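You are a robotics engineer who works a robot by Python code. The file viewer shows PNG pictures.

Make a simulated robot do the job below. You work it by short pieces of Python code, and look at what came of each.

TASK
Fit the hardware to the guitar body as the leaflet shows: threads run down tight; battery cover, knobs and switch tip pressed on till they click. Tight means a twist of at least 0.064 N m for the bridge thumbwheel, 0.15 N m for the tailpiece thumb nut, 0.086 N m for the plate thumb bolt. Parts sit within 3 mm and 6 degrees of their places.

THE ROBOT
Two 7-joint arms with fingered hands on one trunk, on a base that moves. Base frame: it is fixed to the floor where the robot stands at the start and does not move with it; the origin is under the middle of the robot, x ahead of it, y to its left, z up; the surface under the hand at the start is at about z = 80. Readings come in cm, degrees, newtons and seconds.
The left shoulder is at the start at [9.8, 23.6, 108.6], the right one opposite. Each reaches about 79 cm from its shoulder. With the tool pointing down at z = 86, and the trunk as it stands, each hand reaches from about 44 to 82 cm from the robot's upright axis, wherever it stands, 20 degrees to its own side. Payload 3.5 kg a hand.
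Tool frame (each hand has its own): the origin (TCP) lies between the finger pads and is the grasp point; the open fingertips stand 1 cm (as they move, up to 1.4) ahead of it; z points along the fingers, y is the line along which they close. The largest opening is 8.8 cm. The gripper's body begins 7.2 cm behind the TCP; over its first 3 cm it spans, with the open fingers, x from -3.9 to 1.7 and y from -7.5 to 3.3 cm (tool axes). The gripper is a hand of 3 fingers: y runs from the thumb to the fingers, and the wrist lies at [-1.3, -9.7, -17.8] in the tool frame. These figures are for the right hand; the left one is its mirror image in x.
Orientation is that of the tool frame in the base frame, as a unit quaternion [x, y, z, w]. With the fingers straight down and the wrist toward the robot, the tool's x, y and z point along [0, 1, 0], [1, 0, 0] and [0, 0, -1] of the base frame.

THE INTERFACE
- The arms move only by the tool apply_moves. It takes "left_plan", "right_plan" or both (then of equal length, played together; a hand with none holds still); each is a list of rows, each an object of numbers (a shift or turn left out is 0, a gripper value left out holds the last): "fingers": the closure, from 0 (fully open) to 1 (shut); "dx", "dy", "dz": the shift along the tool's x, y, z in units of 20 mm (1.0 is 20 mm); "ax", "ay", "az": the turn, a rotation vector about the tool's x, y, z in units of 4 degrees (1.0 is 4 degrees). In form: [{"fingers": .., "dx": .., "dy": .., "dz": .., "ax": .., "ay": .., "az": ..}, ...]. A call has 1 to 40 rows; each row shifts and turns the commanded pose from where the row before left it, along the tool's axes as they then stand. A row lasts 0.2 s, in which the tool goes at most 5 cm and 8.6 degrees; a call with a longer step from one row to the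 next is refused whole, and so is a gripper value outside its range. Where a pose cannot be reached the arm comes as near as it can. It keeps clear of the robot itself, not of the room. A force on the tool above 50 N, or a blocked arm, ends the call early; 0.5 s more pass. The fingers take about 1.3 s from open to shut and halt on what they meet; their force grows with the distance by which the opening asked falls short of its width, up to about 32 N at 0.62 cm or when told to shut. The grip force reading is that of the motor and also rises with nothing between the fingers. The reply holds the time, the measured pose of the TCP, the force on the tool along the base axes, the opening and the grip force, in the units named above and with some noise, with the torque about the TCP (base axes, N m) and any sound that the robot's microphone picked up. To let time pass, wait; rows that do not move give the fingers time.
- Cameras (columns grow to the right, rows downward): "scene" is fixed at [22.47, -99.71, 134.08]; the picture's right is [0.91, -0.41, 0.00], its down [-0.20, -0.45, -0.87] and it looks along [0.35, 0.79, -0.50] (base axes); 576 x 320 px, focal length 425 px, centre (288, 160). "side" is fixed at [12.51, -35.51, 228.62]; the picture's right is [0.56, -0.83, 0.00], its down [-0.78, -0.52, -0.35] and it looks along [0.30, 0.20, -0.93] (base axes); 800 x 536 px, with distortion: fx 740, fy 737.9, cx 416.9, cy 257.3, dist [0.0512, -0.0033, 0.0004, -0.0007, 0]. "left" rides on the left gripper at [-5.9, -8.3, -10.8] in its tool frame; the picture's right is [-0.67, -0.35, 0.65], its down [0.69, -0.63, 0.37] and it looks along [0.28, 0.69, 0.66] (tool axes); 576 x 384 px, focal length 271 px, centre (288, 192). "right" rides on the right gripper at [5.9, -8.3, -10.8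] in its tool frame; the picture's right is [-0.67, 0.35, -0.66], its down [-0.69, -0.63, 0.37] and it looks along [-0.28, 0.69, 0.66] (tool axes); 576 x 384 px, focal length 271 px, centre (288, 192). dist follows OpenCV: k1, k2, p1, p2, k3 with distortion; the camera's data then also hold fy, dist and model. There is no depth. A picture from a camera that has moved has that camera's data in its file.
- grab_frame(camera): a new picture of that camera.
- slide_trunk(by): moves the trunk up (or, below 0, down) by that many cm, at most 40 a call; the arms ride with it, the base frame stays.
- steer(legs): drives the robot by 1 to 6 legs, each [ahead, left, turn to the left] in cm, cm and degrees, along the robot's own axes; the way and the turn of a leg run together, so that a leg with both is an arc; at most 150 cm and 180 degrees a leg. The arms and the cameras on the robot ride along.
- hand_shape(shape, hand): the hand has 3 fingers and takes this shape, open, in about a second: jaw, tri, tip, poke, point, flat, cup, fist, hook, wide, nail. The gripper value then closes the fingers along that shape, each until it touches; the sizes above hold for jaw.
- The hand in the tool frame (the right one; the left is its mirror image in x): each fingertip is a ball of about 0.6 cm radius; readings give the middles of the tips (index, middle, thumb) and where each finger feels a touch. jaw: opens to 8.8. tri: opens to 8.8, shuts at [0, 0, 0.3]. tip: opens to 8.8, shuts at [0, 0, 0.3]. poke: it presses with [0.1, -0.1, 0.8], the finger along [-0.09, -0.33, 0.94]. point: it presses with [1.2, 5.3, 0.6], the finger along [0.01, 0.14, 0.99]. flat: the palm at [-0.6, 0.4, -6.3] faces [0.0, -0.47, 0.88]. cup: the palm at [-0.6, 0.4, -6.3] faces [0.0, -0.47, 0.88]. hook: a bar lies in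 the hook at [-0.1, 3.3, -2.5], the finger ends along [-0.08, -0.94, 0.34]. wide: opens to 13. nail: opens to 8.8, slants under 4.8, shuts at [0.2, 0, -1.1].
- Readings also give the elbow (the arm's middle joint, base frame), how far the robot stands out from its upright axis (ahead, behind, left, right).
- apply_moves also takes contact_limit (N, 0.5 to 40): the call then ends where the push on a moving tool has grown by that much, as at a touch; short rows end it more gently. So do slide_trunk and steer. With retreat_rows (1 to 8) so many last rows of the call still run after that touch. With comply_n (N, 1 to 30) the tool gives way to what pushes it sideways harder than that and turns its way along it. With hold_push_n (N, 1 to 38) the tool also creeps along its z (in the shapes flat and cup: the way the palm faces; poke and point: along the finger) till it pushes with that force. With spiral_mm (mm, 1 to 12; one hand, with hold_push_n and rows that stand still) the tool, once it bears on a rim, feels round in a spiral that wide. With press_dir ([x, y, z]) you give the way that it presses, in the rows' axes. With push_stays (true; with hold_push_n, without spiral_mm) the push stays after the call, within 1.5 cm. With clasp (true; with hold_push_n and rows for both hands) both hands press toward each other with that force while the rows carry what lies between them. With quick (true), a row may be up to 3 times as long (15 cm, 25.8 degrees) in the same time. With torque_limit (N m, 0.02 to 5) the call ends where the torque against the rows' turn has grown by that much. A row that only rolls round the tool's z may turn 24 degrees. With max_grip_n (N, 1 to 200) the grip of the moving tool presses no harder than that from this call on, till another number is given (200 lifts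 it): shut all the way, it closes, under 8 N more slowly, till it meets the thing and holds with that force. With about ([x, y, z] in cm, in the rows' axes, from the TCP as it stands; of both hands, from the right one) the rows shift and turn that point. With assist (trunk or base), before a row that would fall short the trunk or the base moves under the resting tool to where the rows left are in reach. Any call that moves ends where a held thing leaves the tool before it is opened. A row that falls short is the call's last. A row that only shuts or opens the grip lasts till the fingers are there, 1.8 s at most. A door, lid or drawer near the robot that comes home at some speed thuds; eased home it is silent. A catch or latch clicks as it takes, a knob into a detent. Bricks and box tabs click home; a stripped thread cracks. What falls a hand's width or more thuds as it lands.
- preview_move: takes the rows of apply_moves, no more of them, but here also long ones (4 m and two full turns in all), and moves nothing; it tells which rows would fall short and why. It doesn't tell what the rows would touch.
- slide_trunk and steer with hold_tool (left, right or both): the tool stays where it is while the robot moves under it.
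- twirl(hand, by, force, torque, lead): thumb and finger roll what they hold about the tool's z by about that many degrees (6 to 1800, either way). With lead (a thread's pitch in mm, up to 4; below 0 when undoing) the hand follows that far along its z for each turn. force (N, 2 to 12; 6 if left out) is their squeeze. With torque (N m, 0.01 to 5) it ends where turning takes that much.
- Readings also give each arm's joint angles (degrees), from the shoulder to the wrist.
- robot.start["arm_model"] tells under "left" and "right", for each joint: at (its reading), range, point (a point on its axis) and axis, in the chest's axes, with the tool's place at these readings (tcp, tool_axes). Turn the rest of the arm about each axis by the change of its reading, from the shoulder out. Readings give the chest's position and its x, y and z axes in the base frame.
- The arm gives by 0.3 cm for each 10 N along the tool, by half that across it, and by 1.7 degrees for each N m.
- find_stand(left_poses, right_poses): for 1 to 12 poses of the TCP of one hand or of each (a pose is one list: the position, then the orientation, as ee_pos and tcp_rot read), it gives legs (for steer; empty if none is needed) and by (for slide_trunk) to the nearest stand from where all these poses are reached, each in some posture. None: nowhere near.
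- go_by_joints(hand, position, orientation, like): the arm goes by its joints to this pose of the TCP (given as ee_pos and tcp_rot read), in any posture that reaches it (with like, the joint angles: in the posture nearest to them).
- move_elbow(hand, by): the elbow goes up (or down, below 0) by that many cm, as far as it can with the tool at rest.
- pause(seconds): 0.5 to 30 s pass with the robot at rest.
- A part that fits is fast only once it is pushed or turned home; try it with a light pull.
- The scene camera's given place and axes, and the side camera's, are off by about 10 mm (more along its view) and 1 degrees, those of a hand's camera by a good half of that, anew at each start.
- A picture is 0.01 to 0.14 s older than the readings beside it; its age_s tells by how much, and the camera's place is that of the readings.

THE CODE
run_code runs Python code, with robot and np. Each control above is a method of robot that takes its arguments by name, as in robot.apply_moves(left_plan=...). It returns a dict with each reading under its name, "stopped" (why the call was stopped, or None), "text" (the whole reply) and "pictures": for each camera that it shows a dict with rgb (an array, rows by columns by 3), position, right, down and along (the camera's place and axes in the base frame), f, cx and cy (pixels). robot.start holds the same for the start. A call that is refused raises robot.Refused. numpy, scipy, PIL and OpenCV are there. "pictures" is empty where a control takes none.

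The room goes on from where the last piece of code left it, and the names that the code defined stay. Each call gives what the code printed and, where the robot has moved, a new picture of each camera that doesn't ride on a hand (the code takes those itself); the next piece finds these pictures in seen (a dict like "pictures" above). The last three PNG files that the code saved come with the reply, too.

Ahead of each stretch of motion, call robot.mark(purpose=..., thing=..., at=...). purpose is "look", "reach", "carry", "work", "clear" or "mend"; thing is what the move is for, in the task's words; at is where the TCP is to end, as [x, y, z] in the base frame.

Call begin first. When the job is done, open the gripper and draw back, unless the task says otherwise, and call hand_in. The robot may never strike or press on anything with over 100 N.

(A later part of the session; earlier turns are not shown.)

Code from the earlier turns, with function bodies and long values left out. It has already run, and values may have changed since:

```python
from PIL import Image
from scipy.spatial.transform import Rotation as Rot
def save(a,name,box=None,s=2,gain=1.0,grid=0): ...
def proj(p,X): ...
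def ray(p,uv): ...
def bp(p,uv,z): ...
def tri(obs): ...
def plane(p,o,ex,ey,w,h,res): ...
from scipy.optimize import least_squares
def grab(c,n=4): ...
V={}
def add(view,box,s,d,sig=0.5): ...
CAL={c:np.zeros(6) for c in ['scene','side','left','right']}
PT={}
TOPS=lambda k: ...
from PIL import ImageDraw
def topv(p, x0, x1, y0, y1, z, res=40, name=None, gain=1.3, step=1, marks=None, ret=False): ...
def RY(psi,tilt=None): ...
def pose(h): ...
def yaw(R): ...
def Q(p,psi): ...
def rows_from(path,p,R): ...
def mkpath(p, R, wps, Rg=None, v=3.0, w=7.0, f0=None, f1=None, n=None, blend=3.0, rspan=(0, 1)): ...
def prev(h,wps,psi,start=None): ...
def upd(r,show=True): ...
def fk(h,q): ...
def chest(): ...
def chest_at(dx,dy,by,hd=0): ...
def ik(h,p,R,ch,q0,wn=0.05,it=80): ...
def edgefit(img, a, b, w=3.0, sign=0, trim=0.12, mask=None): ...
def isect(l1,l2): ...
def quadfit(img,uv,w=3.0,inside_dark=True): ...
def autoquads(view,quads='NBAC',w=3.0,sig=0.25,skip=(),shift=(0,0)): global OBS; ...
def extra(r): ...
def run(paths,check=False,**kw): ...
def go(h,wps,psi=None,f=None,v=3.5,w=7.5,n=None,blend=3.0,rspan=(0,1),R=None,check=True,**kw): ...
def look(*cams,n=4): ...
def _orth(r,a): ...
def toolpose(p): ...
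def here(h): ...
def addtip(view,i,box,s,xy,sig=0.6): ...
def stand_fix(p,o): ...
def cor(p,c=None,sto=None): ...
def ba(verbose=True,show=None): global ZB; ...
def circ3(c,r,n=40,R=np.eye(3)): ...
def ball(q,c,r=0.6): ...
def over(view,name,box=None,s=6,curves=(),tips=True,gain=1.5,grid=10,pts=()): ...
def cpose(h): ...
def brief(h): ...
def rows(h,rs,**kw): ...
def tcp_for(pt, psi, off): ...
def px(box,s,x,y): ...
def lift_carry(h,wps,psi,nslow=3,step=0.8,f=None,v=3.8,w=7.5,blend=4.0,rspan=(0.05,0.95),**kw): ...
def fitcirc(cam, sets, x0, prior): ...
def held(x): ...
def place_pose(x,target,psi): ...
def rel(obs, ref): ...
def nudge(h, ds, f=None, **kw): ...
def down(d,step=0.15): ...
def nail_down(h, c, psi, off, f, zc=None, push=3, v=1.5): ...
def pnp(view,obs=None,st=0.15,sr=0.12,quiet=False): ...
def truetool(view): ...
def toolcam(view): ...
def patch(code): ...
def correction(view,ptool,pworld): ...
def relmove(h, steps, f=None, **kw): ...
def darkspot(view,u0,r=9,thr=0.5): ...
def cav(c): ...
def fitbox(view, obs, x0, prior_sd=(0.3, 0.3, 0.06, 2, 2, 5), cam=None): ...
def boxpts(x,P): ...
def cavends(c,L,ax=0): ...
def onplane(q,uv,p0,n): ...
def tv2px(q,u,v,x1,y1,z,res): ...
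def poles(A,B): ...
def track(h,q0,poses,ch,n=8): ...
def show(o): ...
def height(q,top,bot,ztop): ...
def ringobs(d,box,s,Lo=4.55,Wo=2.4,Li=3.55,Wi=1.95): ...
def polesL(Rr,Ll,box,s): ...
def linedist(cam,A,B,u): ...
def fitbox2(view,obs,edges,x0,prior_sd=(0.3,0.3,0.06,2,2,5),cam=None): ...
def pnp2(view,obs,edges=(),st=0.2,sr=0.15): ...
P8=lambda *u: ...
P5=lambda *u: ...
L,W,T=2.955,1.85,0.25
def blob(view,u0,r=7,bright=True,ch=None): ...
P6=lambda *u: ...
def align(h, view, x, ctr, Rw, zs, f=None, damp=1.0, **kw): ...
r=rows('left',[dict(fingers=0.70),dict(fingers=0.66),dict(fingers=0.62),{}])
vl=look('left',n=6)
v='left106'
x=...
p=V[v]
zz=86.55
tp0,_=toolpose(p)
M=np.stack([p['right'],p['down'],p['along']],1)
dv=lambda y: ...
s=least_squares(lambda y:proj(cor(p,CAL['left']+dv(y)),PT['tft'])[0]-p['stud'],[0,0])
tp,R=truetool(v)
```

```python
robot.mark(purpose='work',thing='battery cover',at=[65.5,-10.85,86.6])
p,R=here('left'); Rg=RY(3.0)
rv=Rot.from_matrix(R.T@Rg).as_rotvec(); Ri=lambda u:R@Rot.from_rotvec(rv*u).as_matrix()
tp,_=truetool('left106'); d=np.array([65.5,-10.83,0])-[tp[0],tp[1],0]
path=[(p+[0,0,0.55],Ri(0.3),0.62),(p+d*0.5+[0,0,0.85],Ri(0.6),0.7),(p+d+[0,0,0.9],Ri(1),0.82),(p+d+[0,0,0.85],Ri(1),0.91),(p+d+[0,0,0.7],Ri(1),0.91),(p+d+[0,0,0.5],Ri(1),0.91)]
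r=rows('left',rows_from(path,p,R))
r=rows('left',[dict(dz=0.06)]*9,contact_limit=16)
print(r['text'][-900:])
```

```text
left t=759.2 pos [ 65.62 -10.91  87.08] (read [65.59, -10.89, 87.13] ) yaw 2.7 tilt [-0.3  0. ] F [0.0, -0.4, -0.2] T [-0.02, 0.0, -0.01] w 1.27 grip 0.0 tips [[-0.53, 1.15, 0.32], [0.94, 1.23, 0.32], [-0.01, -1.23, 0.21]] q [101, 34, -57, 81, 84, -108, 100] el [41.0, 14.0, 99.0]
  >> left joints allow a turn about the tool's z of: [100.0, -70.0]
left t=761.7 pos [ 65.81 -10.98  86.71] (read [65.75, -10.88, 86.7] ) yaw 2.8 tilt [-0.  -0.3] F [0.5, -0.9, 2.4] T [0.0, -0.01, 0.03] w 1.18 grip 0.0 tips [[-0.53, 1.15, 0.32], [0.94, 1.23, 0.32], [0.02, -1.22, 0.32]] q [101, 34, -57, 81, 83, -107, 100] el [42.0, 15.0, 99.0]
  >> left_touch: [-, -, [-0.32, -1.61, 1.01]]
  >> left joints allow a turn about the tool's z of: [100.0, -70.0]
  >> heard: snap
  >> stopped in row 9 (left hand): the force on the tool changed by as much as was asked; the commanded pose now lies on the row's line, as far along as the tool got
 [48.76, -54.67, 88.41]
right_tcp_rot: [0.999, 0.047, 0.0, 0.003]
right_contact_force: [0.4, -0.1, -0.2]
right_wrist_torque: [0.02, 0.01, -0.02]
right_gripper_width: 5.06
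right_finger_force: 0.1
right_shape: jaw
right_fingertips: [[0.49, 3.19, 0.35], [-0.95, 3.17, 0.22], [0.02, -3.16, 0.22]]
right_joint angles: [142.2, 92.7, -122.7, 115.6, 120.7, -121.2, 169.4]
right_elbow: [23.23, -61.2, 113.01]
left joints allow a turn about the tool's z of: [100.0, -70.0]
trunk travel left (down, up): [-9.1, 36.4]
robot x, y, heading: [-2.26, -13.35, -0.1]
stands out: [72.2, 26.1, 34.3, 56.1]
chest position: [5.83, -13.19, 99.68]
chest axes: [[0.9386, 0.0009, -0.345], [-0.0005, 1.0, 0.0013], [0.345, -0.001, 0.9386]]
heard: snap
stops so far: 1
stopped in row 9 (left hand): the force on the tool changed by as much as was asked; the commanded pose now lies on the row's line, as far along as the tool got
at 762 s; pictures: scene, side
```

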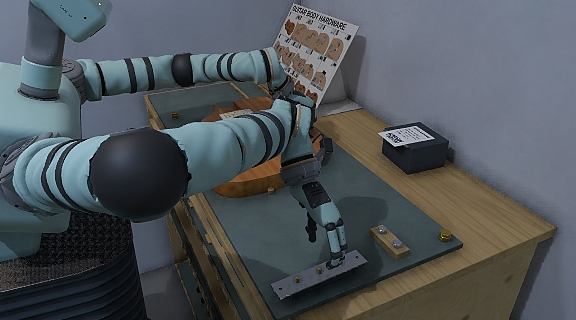

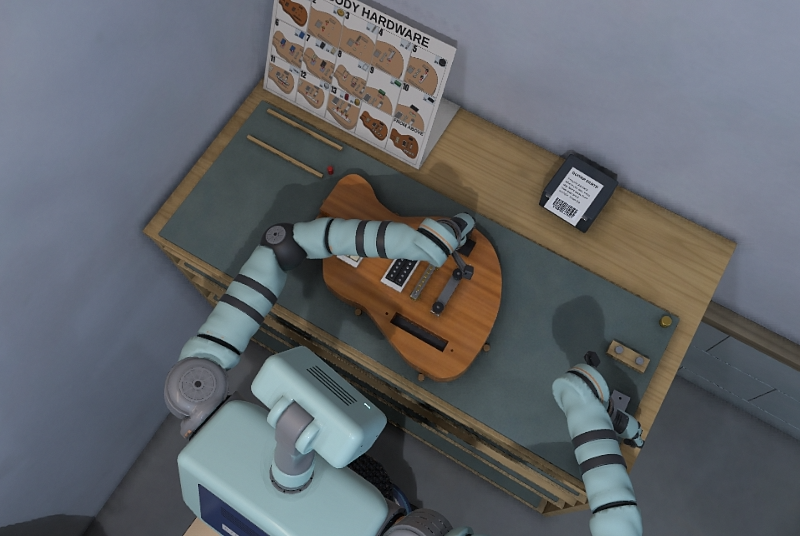

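```python
vl,vr=look('left','right',n=6); over(vl,'a.png',(230,160,390,330),5,gain=2.0,tips=False)
save(V[vr],'b.png',(80,135,250,290),6.5,1.6,10); save(V[vr],'c.png',(210,240,330,370),7,1.6,10)
```

```text
views ['left107', 'right107']
at 762 s; pictures: a.png, b.png, c.png
```

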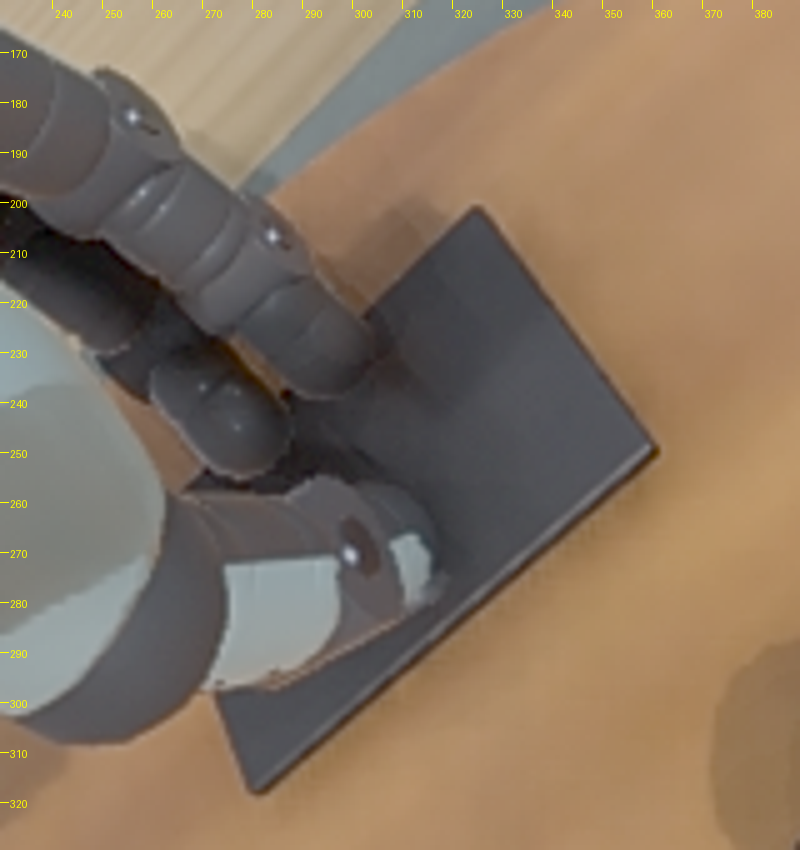

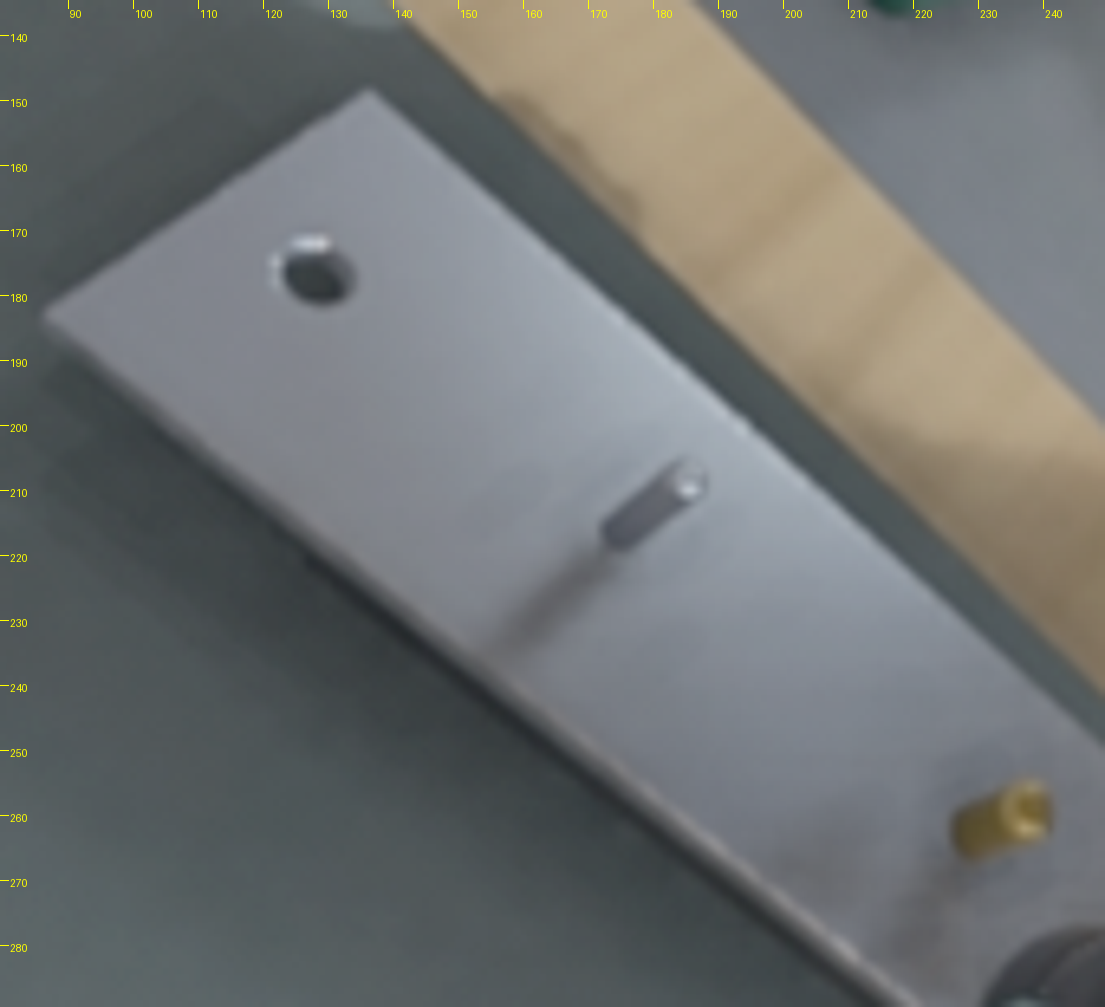

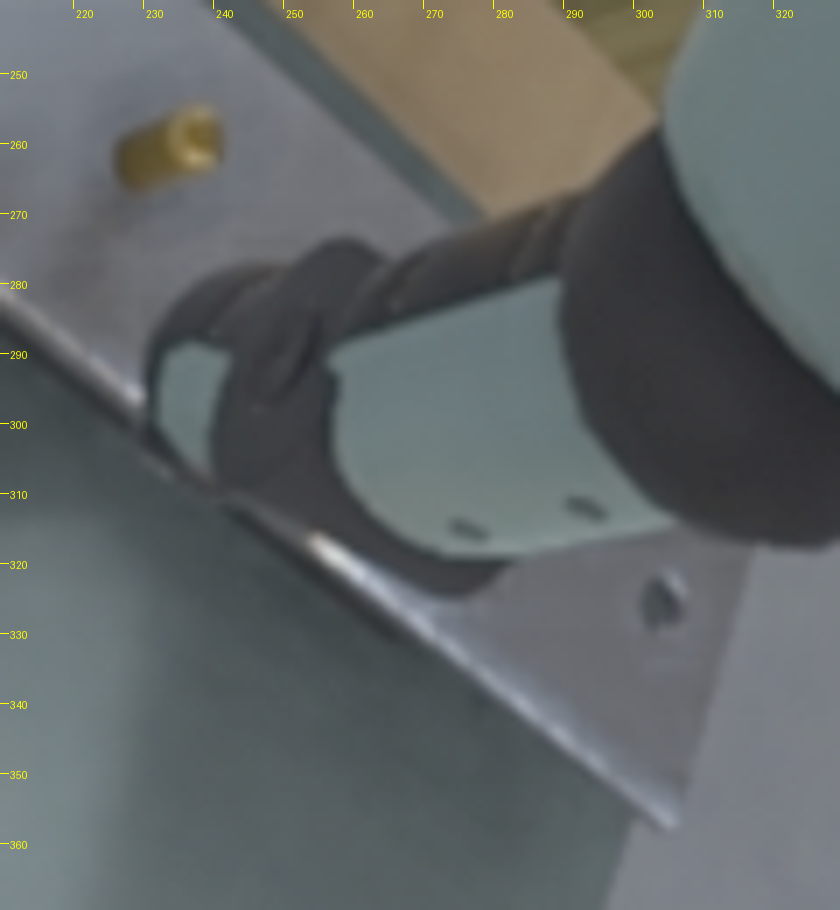

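```python
v='right107'; tc=toolcam(v); Pb=lambda *u:px((80,135),6.5,*u); Pc=lambda *u:px((210,240),7,*u)
p,R=toolpose(V[v]); print(p, np.degrees(R[:2,2]))
for zc in (83.2,83.3,83.4):
    z=p[2]-zc
    print(zc,{k:bp(tc,u,z)[:2].round(2).tolist() for k,u in dict(c1=Pb(369,87),c2=Pb(41,316),h1=Pb(314,272),h2=Pc(664,600),c3=Pc(684,822),lev=Pb(621,532),sh=Pb(975,832),e=Pb(1100,741)).items()})
xpl=fitbox2(v,[((8.5,1.7,0),Pb(369,87)),((8.5,-1.7,0),Pb(41,316)),((7.5,0,0),Pb(314,272)),((-7.5,0,0),Pc(664,600)),((-8.5,-1.7,0),Pc(684,822))],[((8.5,1.7,0),(-8.5,1.7,0),Pb(1100,741))],[0,0,5.2,0,0,0],(0.5,0.5,0.4,0.5,0.5,5))
Rx=Rot.from_rotvec(np.radians(xpl[3:])).as_matrix()
def on_axis(cam,x,u,yy=0):
    # point of the part's middle plane (y=yy) seen at pixel u, in the part's axes
    Rx=Rot.from_rotvec(np.radians(x[3:])).as_matrix(); return Rx.T@(onplane(cam,u,x[:3]+Rx[:,1]*yy,Rx[:,1])-x[:3])
for nm,u in [('lever base',Pb(621,532)),('lever top',Pb(687,478)),('shaft base',Pb(975,832)),('shaft top',Pb(1027,809))]: print(nm,on_axis(tc,xpl,u))
print('box bottom',on_axis(tc,xpl,Pb(305,565),-1.15),on_axis(tc,xpl,Pc(392,640),-1.15))
```

```text
[ 48.78 -54.75  88.52] [ 0.   -0.24]
83.2 {'c1': [8.37, 1.69], 'c2': [8.35, -1.77], 'h1': [7.4, -0.03], 'h2': [-7.81, -0.02], 'c3': [-8.89, -1.66], 'lev': [4.02, -0.04], 'sh': [-0.44, -0.05], 'e': [-1.1, 1.66]}
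83.3 {'c1': [8.35, 1.63], 'c2': [8.33, -1.81], 'h1': [7.38, -0.08], 'h2': [-7.73, -0.07], 'c3': [-8.8, -1.7], 'lev': [4.03, -0.09], 'sh': [-0.41, -0.1], 'e': [-1.06, 1.6]}
83.4 {'c1': [8.32, 1.57], 'c2': [8.31, -1.85], 'h1': [7.37, -0.14], 'h2': [-7.65, -0.12], 'c3': [-8.71, -1.74], 'lev': [4.03, -0.14], 'sh': [-0.37, -0.15], 'e': [-1.02, 1.53]}
fit [-0.17 -0.11  5.13  0.17 -0.03 -0.18] sd [0.02 0.02 0.04 0.45 0.41 0.22] res [-0.4  0.  -0.1 -0.3  0.4  0.5  0.3 -0.3 -0.5  0.4 -0.6]
lever base [4.2  0.   0.02]
lever top [ 4.2  -0.   -1.45]
shaft base [-0.23 -0.    0.06]
shaft top [-0.2   0.   -0.93]
box bottom [ 5.91 -1.15  2.07] [-6.06 -1.15  2.18]
at 762 s; pictures: none, as the robot has not moved
```

```python
pl,Rl=here('left'); pr,Rr=here('right')
d=Rr@np.array([xpl[0]+0.17,xpl[1]+0.08,5.15-0.1-0.9]); print(d)
robot.mark(purpose='reach',thing='control plate',at=[pr[0]+d[0],pr[1]+d[1],83.45])
pathL=[(pl+[0,0,0.8],Rl,None)]+mkpath(pl+[0,0,0.8],Rl,[(pl[0],pl[1],90.5),(65.6,22.8,89.5)],RY(0),v=3.5,f1=0.7,blend=3)
n=len(pathL)
pathR=mkpath(pr,Rr,[pr+d],Rr,n=n,f1=0.44)
r=run({'left':pathL,'right':pathR},True)
vr=look('right',n=5); over(vr,'a.png',(100,110,380,384),3.8,gain=1.6)
```

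```text
[ 0.    0.02 -4.15]
left t=765.7 pos [65.45 22.85 89.36] (read [65.34, 22.85, 89.48] ) yaw -0.3 tilt [-0.3  0.1] F [0.0, 0.0, -0.5] T [-0.03, -0.01, -0.02] w 3.84 grip 0.2 tips [[-0.51, 2.53, 0.27], [0.95, 2.47, 0.34], [-0.03, -2.5, 0.26]] q [78, 75, -36, 86, 96, -90, 54] el [30.0, 34.0, 99.0]
right t=765.7 pos [ 48.75 -54.69  84.42] (read [48.79, -54.47, 84.35] ) yaw -84.5 tilt [-0.1 -0.3] F [0.0, -0.6, 0.7] T [0.0, -0.06, 0.02] w 4.9 grip 0.1 tips [[0.47, 3.11, 0.15], [-0.9, 3.08, 0.33], [-0.01, -3.05, 0.13]] q [136, 92, -123, 117, 114, -114, 170] el [24.0, -61.0, 112.0]
  >> left joints allow a turn about the tool's z of: [80.0, -90.0]
  >> right joints allow a turn about the tool's z of: [0.0, -150.0]
views ['right108']
at 766 s; pictures: scene, side, a.png
```

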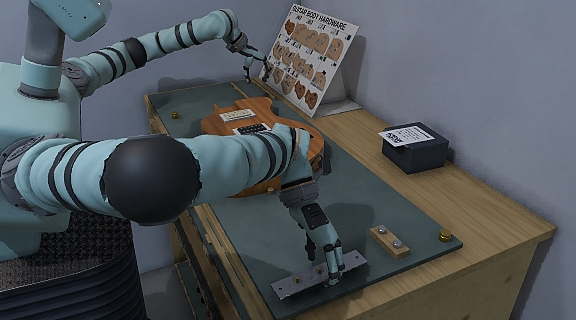

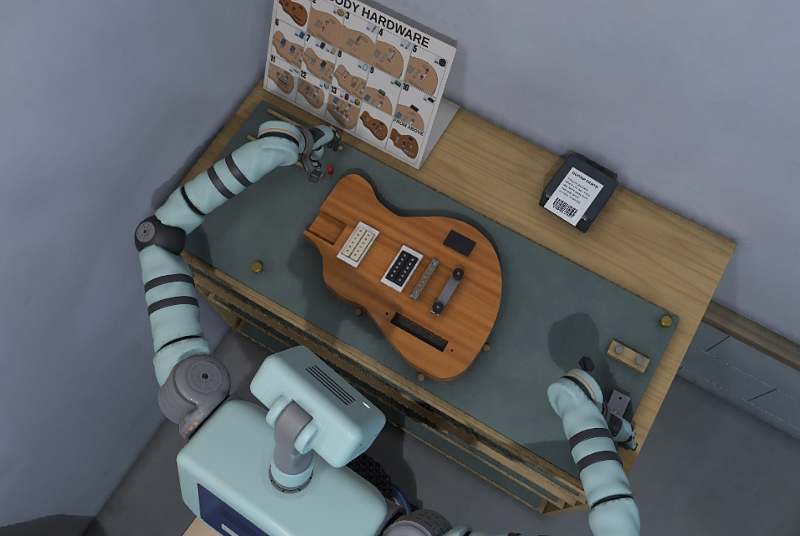

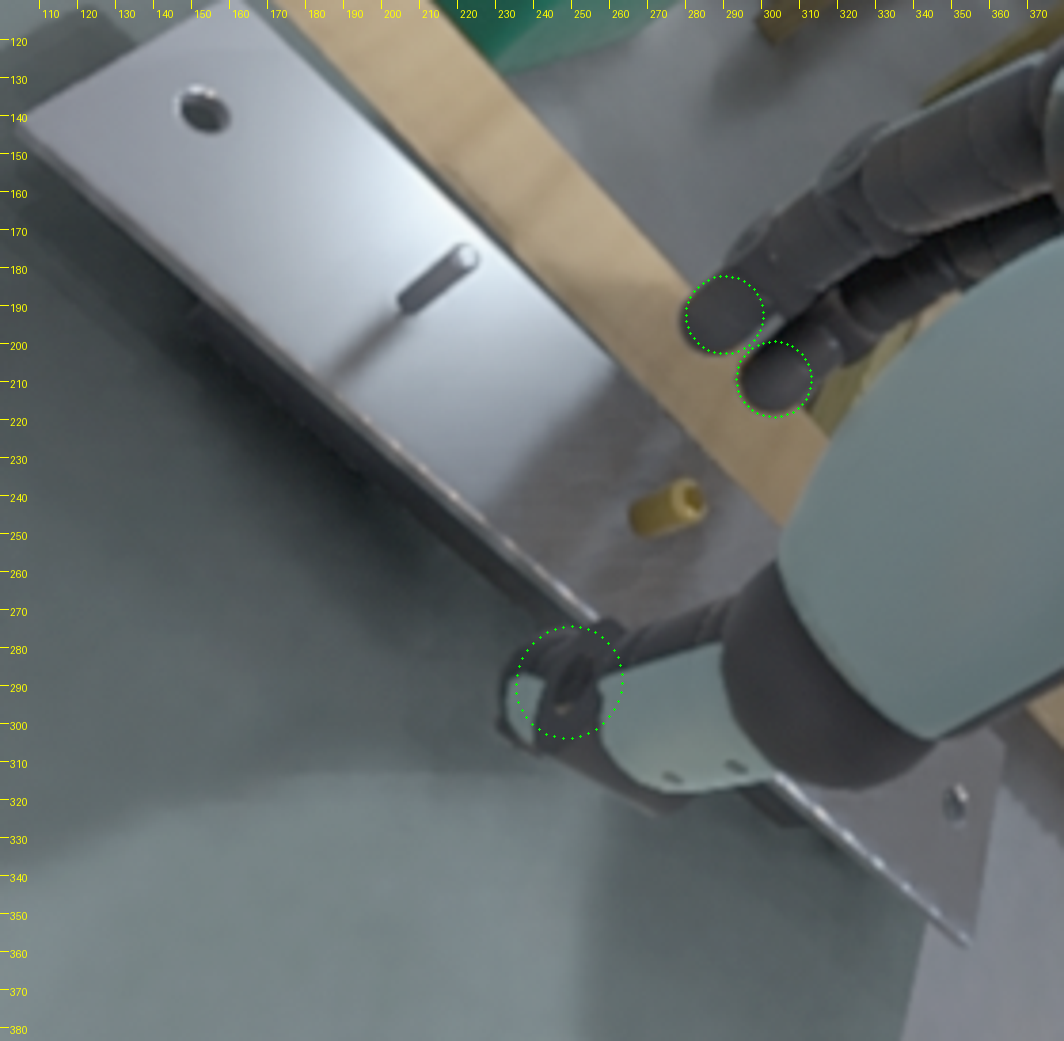

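```python
v='right108'; Pa=lambda *u:px((100,110),3.8,*u)
xpl=fitbox2(v,[((8.5,-1.7,0),Pa(15,121)),((7.5,0,0),Pa(203,109)),((-7.5,0,0),Pa(957,802)),((-8.5,-1.7,0),Pa(973,944)),((4.2,0,0),Pa(409,301)),((-0.22,0,0),Pa(645,520))],[((8.5,1.7,0),(-8.5,1.7,0),Pa(783,525)),((8.5,1.7,0),(-8.5,1.7,0),Pa(300,51))],[0,0,1,0,0,0],(0.5,0.5,0.4,0.5,0.5,5))
tc=toolcam(v)
for nm,u in [('lever top',Pa(465,257)),('shaft top',Pa(689,499))]: print(nm,on_axis(tc,xpl,u))
print('box bottom',on_axis(tc,xpl,Pa(190,303),-1.15),on_axis(tc,xpl,Pa(785,826),-1.15))
save(V[v],'a.png',(130,160,260,280),8,1.9,10)
```

```text
fit [-0.12 -0.05  1.02 -0.22  0.21 -0.18] sd [0.01 0.02 0.03 0.41 0.24 0.17] res [-0.2 -0.4  0.1  0.5 -0.5  0.1  0.1  0.3  0.4  0.1  0.2 -0.6 -0.4  0.5]
lever top [ 4.21  0.   -1.42]
shaft top [-0.18  0.   -0.99]
box bottom [ 6.06 -1.15  1.6 ] [-6.02 -1.15  2.04]
at 766 s; pictures: a.png
```

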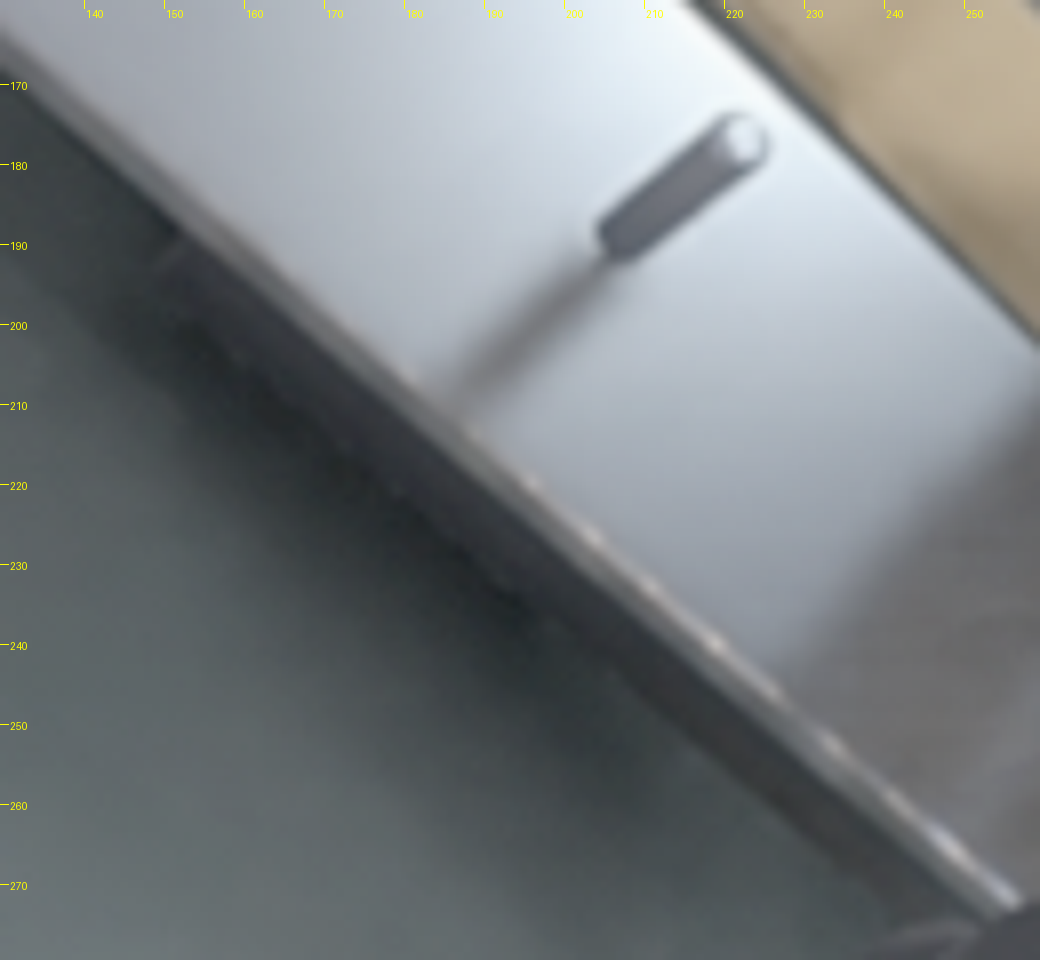

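```python
r=relmove('right',[((0,0,-0.35),0),((0,0,-0.4),0),((0,0,-0.21),0)])
r=rows('right',[dict(fingers=1.0),{},{}],max_grip_n=10)
vr=look('right',n=5); over(vr,'a.png',(100,95,390,384),3.7,gain=1.6)
```

```text
right t=766.8 pos [ 48.76 -54.56  83.45] (read [48.73, -54.45, 83.23] ) yaw -84.4 tilt [-0.  -0.3] F [0.5, -0.2, -0.9] T [0.0, -0.03, -0.02] w 4.9 grip 0.1 tips [[0.47, 3.11, 0.15], [-0.9, 3.08, 0.33], [-0.01, -3.05, 0.13]] q [134, 91, -123, 117, 112, -112, 170] el [25.0, -61.0, 112.0]
  >> right joints allow a turn about the tool's z of: [10.0, -150.0]
right t=768.2 pos [ 48.74 -54.59  83.45] (read [48.71, -54.49, 83.23] ) yaw -84.4 tilt [-0.  -0.3] F [0.6, -0.2, 0.1] T [-0.03, -0.02, 0.01] w 3.02 grip 9.5 tips [[0.55, 1.96, 0.28], [-0.84, 2.05, 0.26], [-0.04, -2.22, 0.28]] q [134, 91, -123, 117, 112, -113, 170] el [25.0, -61.0, 112.0]
  >> left_mean force: [-0.15, -0.01, 0.08]
  >> right_mean force: [-0.16, -0.15, 0.1]
  >> right_touch: [[0.51, 1.54, 0.32], [-0.84, 1.69, 0.3], [0.06, -1.83, 0.18]]
  >> right joints allow a turn about the tool's z of: [10.0, -150.0]
views ['right109']
at 768 s; pictures: scene, side, a.png
```

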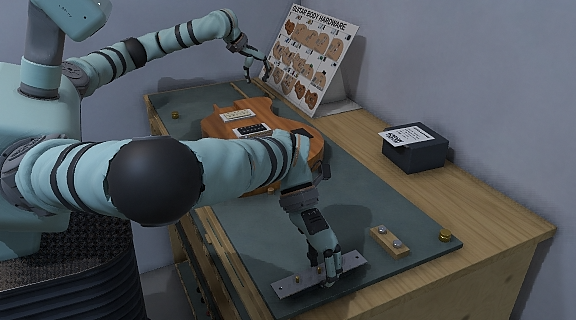

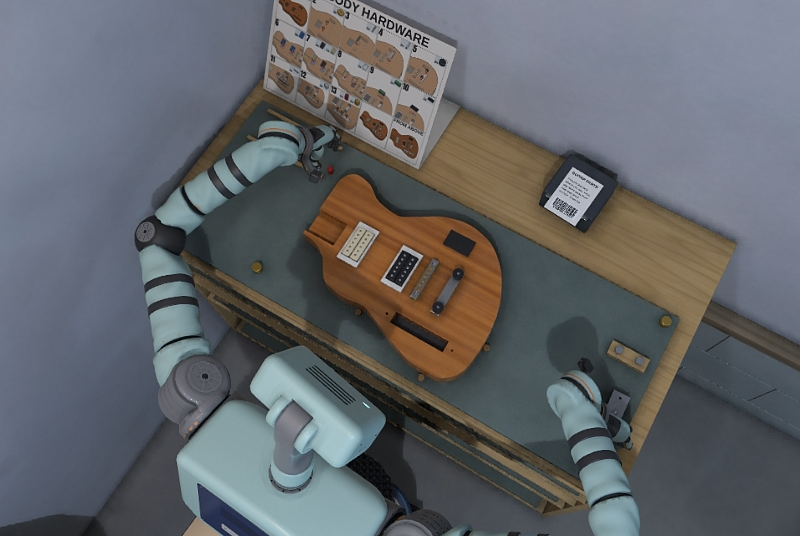

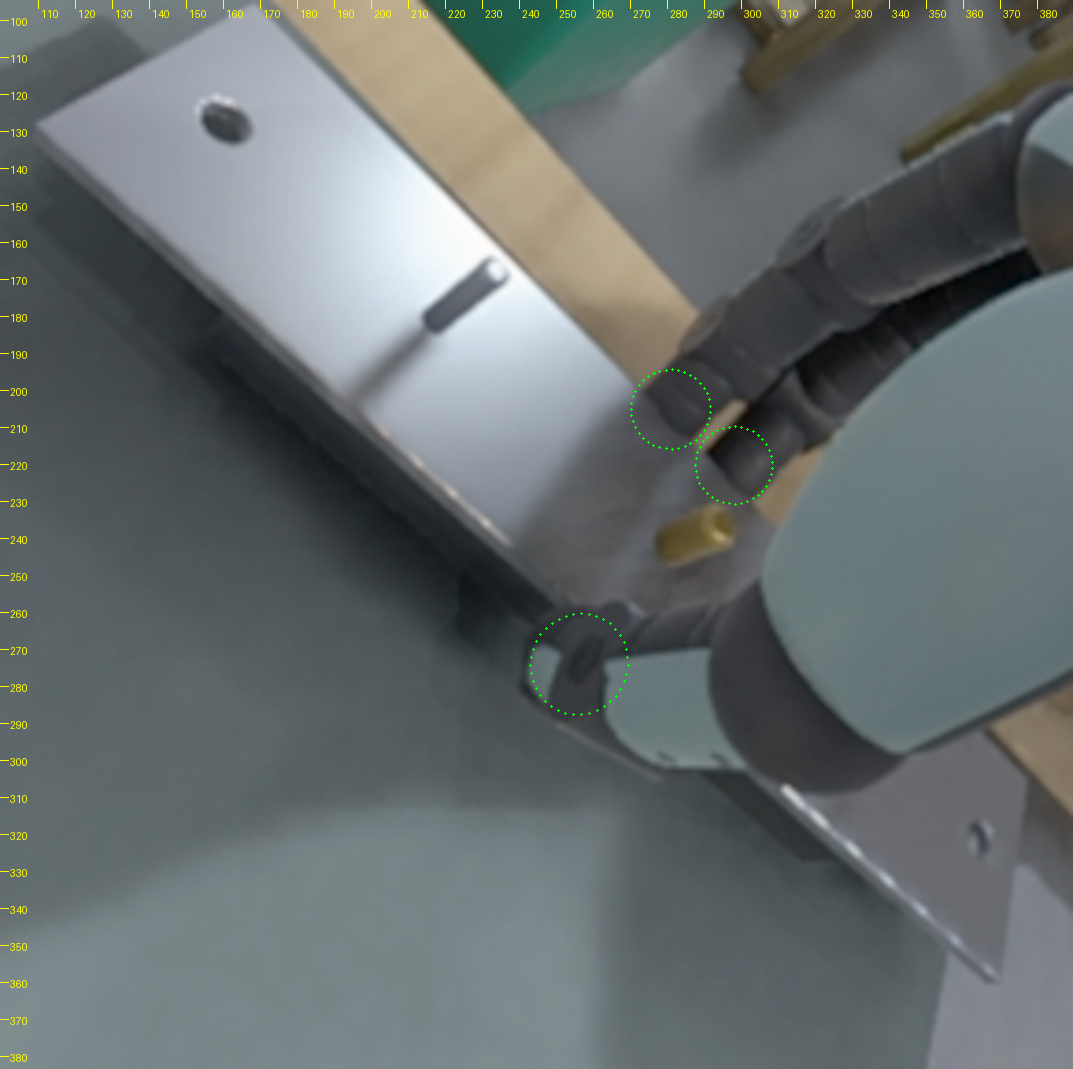

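```python
v='right109'; tc=toolcam(v); Pa=lambda *u:px((100,95),3.7,*u)
for u in [(655,372),(695,318),(745,275),(815,208),(930,140)]: print(onplane(tc,Pa(*u),np.array([0.55,0,0]),np.array([1.,0,0])).round(2))
xpl=fitbox2(v,[((8.5,-1.7,0),Pa(33,123)),((8.5,1.7,0),Pa(256,3)),((7.5,0,0),Pa(225,119)),((-7.5,0,0),Pa(980,838)),((-8.5,-1.7,0),Pa(1000,980)),((4.2,0,0),Pa(435,320)),((-0.22,0,0),Pa(671,546))],[((8.5,1.7,0),(-8.5,1.7,0),Pa(775,525))],[0,0,0.1,0,0,0],(0.5,0.5,0.4,0.5,0.5,5))
mC=(PT['HL']+PT['HR'])/2; hC=np.degrees(np.arctan2(*(PT['HL']-PT['HR'])[[1,0]]))-90; print(mC,hC,cav('C'))
t=tcp_for([mC[0],mC[1],0],hC+xpl[5],[xpl[0],xpl[1],0]); print(t)
robot.mark(purpose='carry',thing='control plate',at=[t[0],t[1],86.45])
r=lift_carry('right',[92.0,(t[0],t[1],92.0),(t[0],t[1],88.4)],hC+xpl[5],nslow=3,step=0.6,v=3.0,w=6.0,blend=3,rspan=(0.15,0.85))
vr=look('right',n=6); save(V[vr],'b.png',None,2,1.5)
```

```text
[0.55 3.65 1.67]
[0.55 4.99 1.33]
[0.55 5.58 0.3 ]
[ 0.55  6.72 -0.97]
[ 0.55  6.48 -3.53]
fit [-0.12 -0.07  0.06  0.19  0.14  0.13] sd [0.01 0.02 0.02 0.39 0.2  0.15] res [ 0.4  0.1 -0.6 -0.8  0.2  0.8 -0.4 -0.3  0.2  0.7 -0.1  0.1 -0.1 -0.5 -0.4]
[ 44.99 -14.12  85.46] 3.138698489152162 (array([ 44.99, -14.12,  85.46]), np.float64(3.125891819567707), np.float64(2.525221784670641), np.float64(12.11319023348199))
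[ 45.06 -13.99   0.  ]
right t=775.1 pos [ 45.11 -13.93  88.47] (read [45.11, -13.91, 88.27] ) yaw 3.3 tilt [ 0.1 -0.1] F [-0.2, -0.5, -1.1] T [0.01, 0.01, -0.02] w 2.93 grip 10.1 tips [[0.43, 1.86, 0.29], [-0.84, 2.05, 0.26], [-0.04, -2.22, 0.28]] q [134, 49, -92, 127, 102, -95, 136] el [38.0, -43.0, 115.0]
  >> right_touch: [[0.5, 1.64, 0.24], [-0.87, 1.7, 0.34], [0.06, -1.78, 0.2]]
  >> right joints allow a turn about the tool's z of: [70.0, -140.0]
views ['right110']
at 775 s; pictures: scene, side, b.png
```

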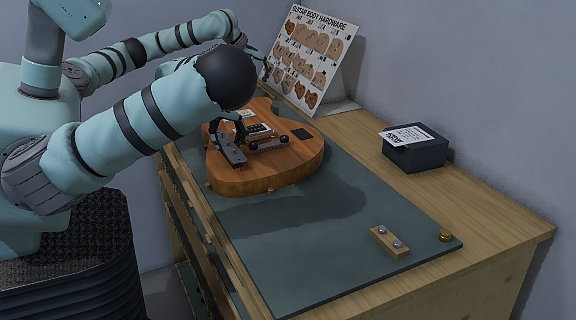

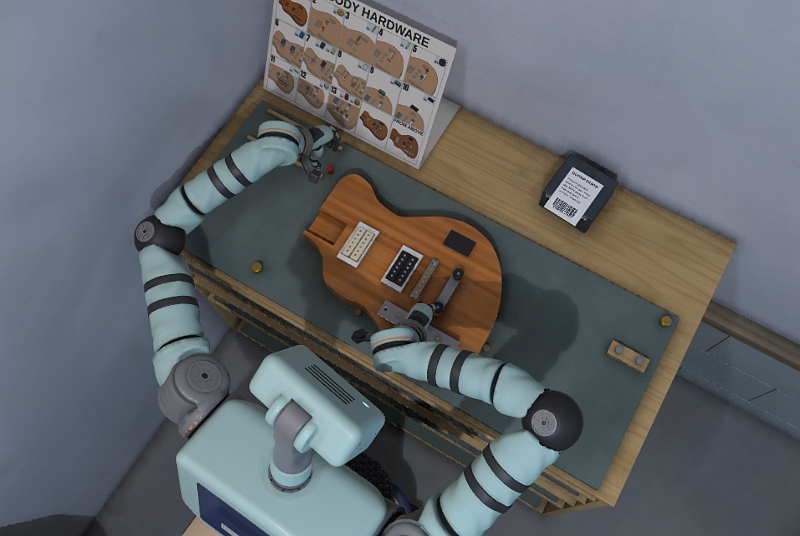

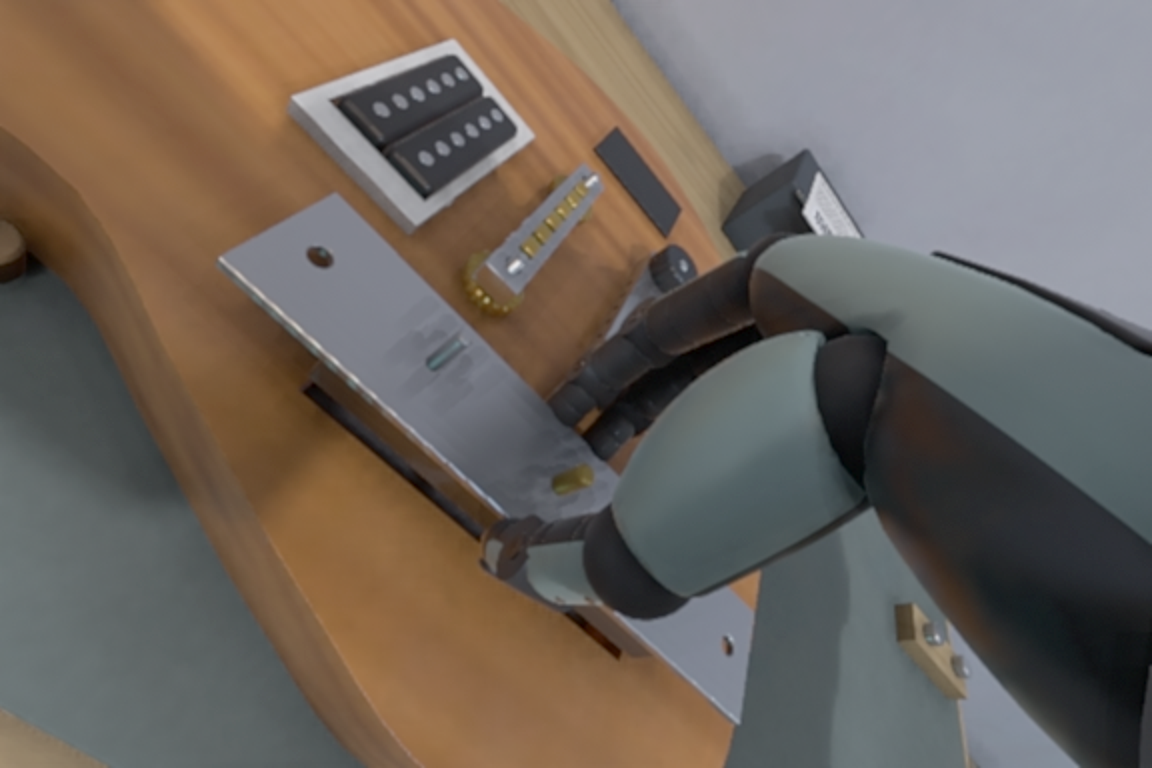

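```python
vc,vs=look('scene','side',n=10)
q=cor(V[vc])
a=plane(q,[40,-14.9,96],[1,0,0],[0,0,-1],15,12,70)
a=np.clip(255*(a/255.)**(1/2.0),0,255).astype(np.uint8); im=Image.fromarray(a); d_=ImageDraw.Draw(im)
for xx in range(40,55):
    for zz in range(84,97):
        u,v_=(xx-40)*70,(96-zz)*70; d_.ellipse([u-1,v_-1,u+1,v_+1],fill=(255,255,0))
        if zz==96: d_.text((u+2,2),str(xx),fill=(255,255,0))
        if xx==40: d_.text((2,v_-10),str(zz),fill=(255,255,0))
im.save('a.png')
over('right110','b.png',(240,100,400,250),6.5,curves=[circ3(PT['tnt'],1.15) if 'circ3' in globals() else []],gain=2.0)
topv(V['side99'],46,54,-19,-11,87.9,res=100,name='c.png',gain=1.8)
```

```text
views ['scene111', 'side111']
at 775 s; pictures: a.png, b.png, c.png
```

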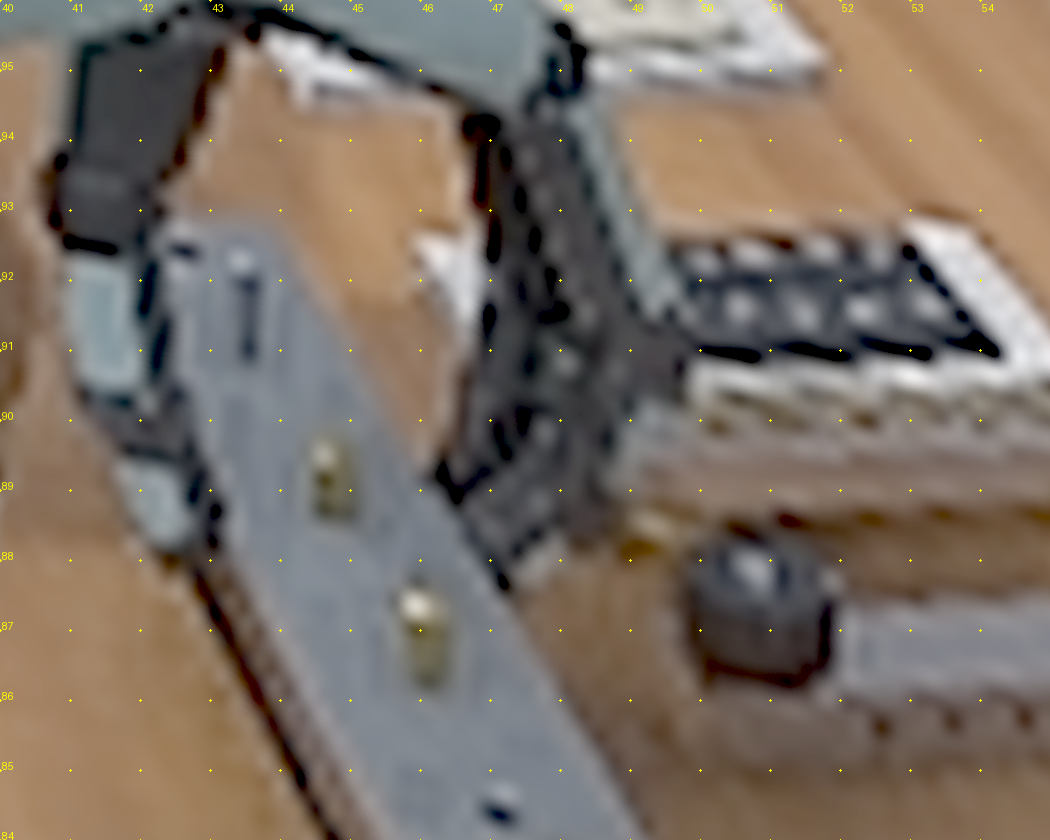

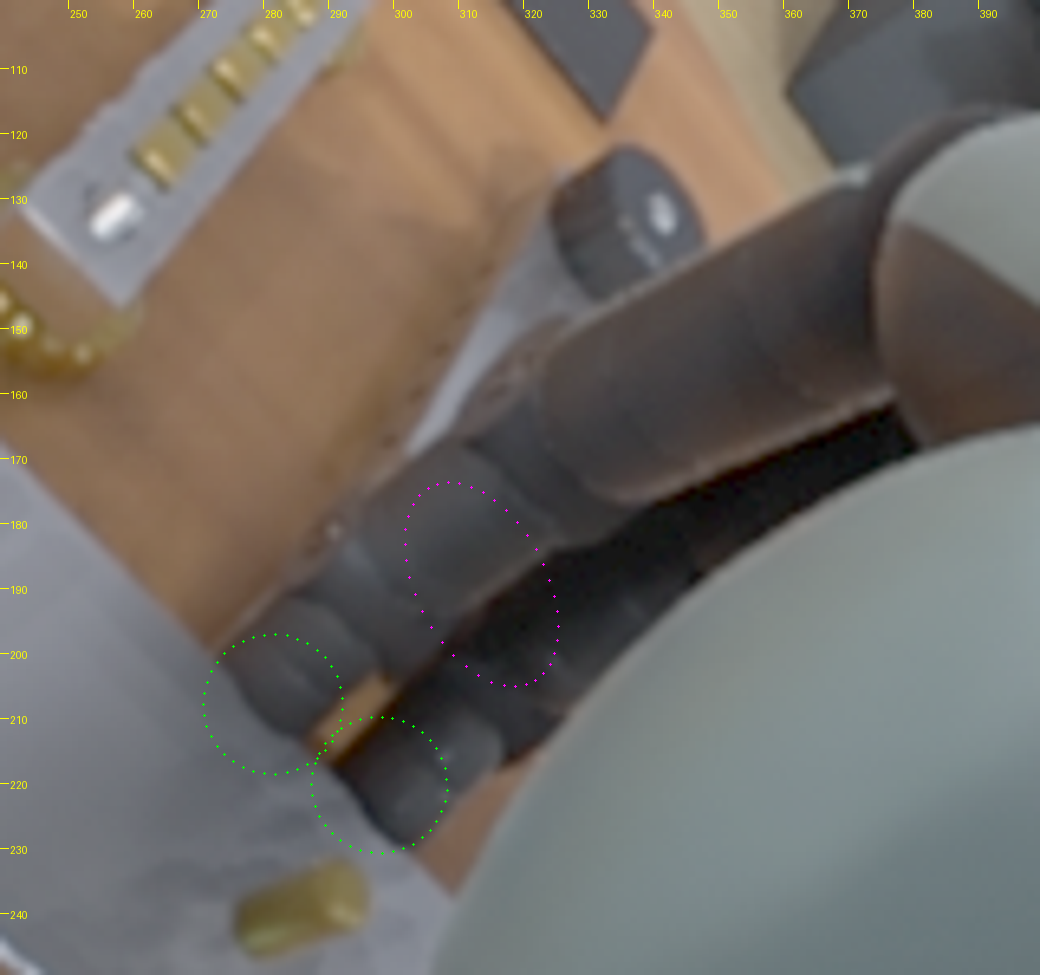

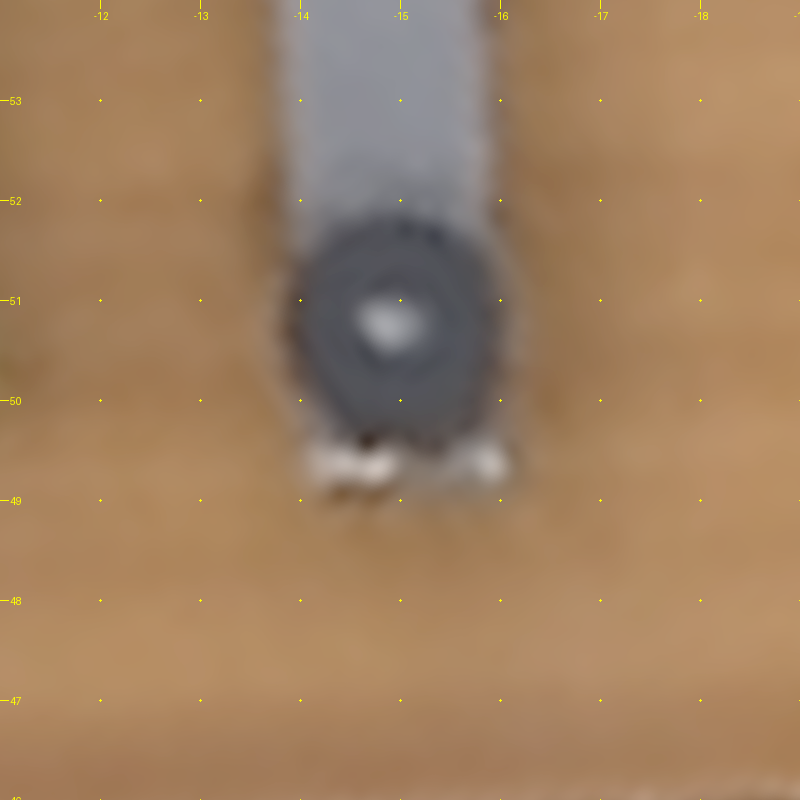

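```python
v='right110'
save(V[v],'a.png',(100,85,270,250),6.3,1.6,10); save(V[v],'b.png',(230,225,390,375),6.8,1.6,10)
```

```text
at 775 s; pictures: a.png, b.png
```

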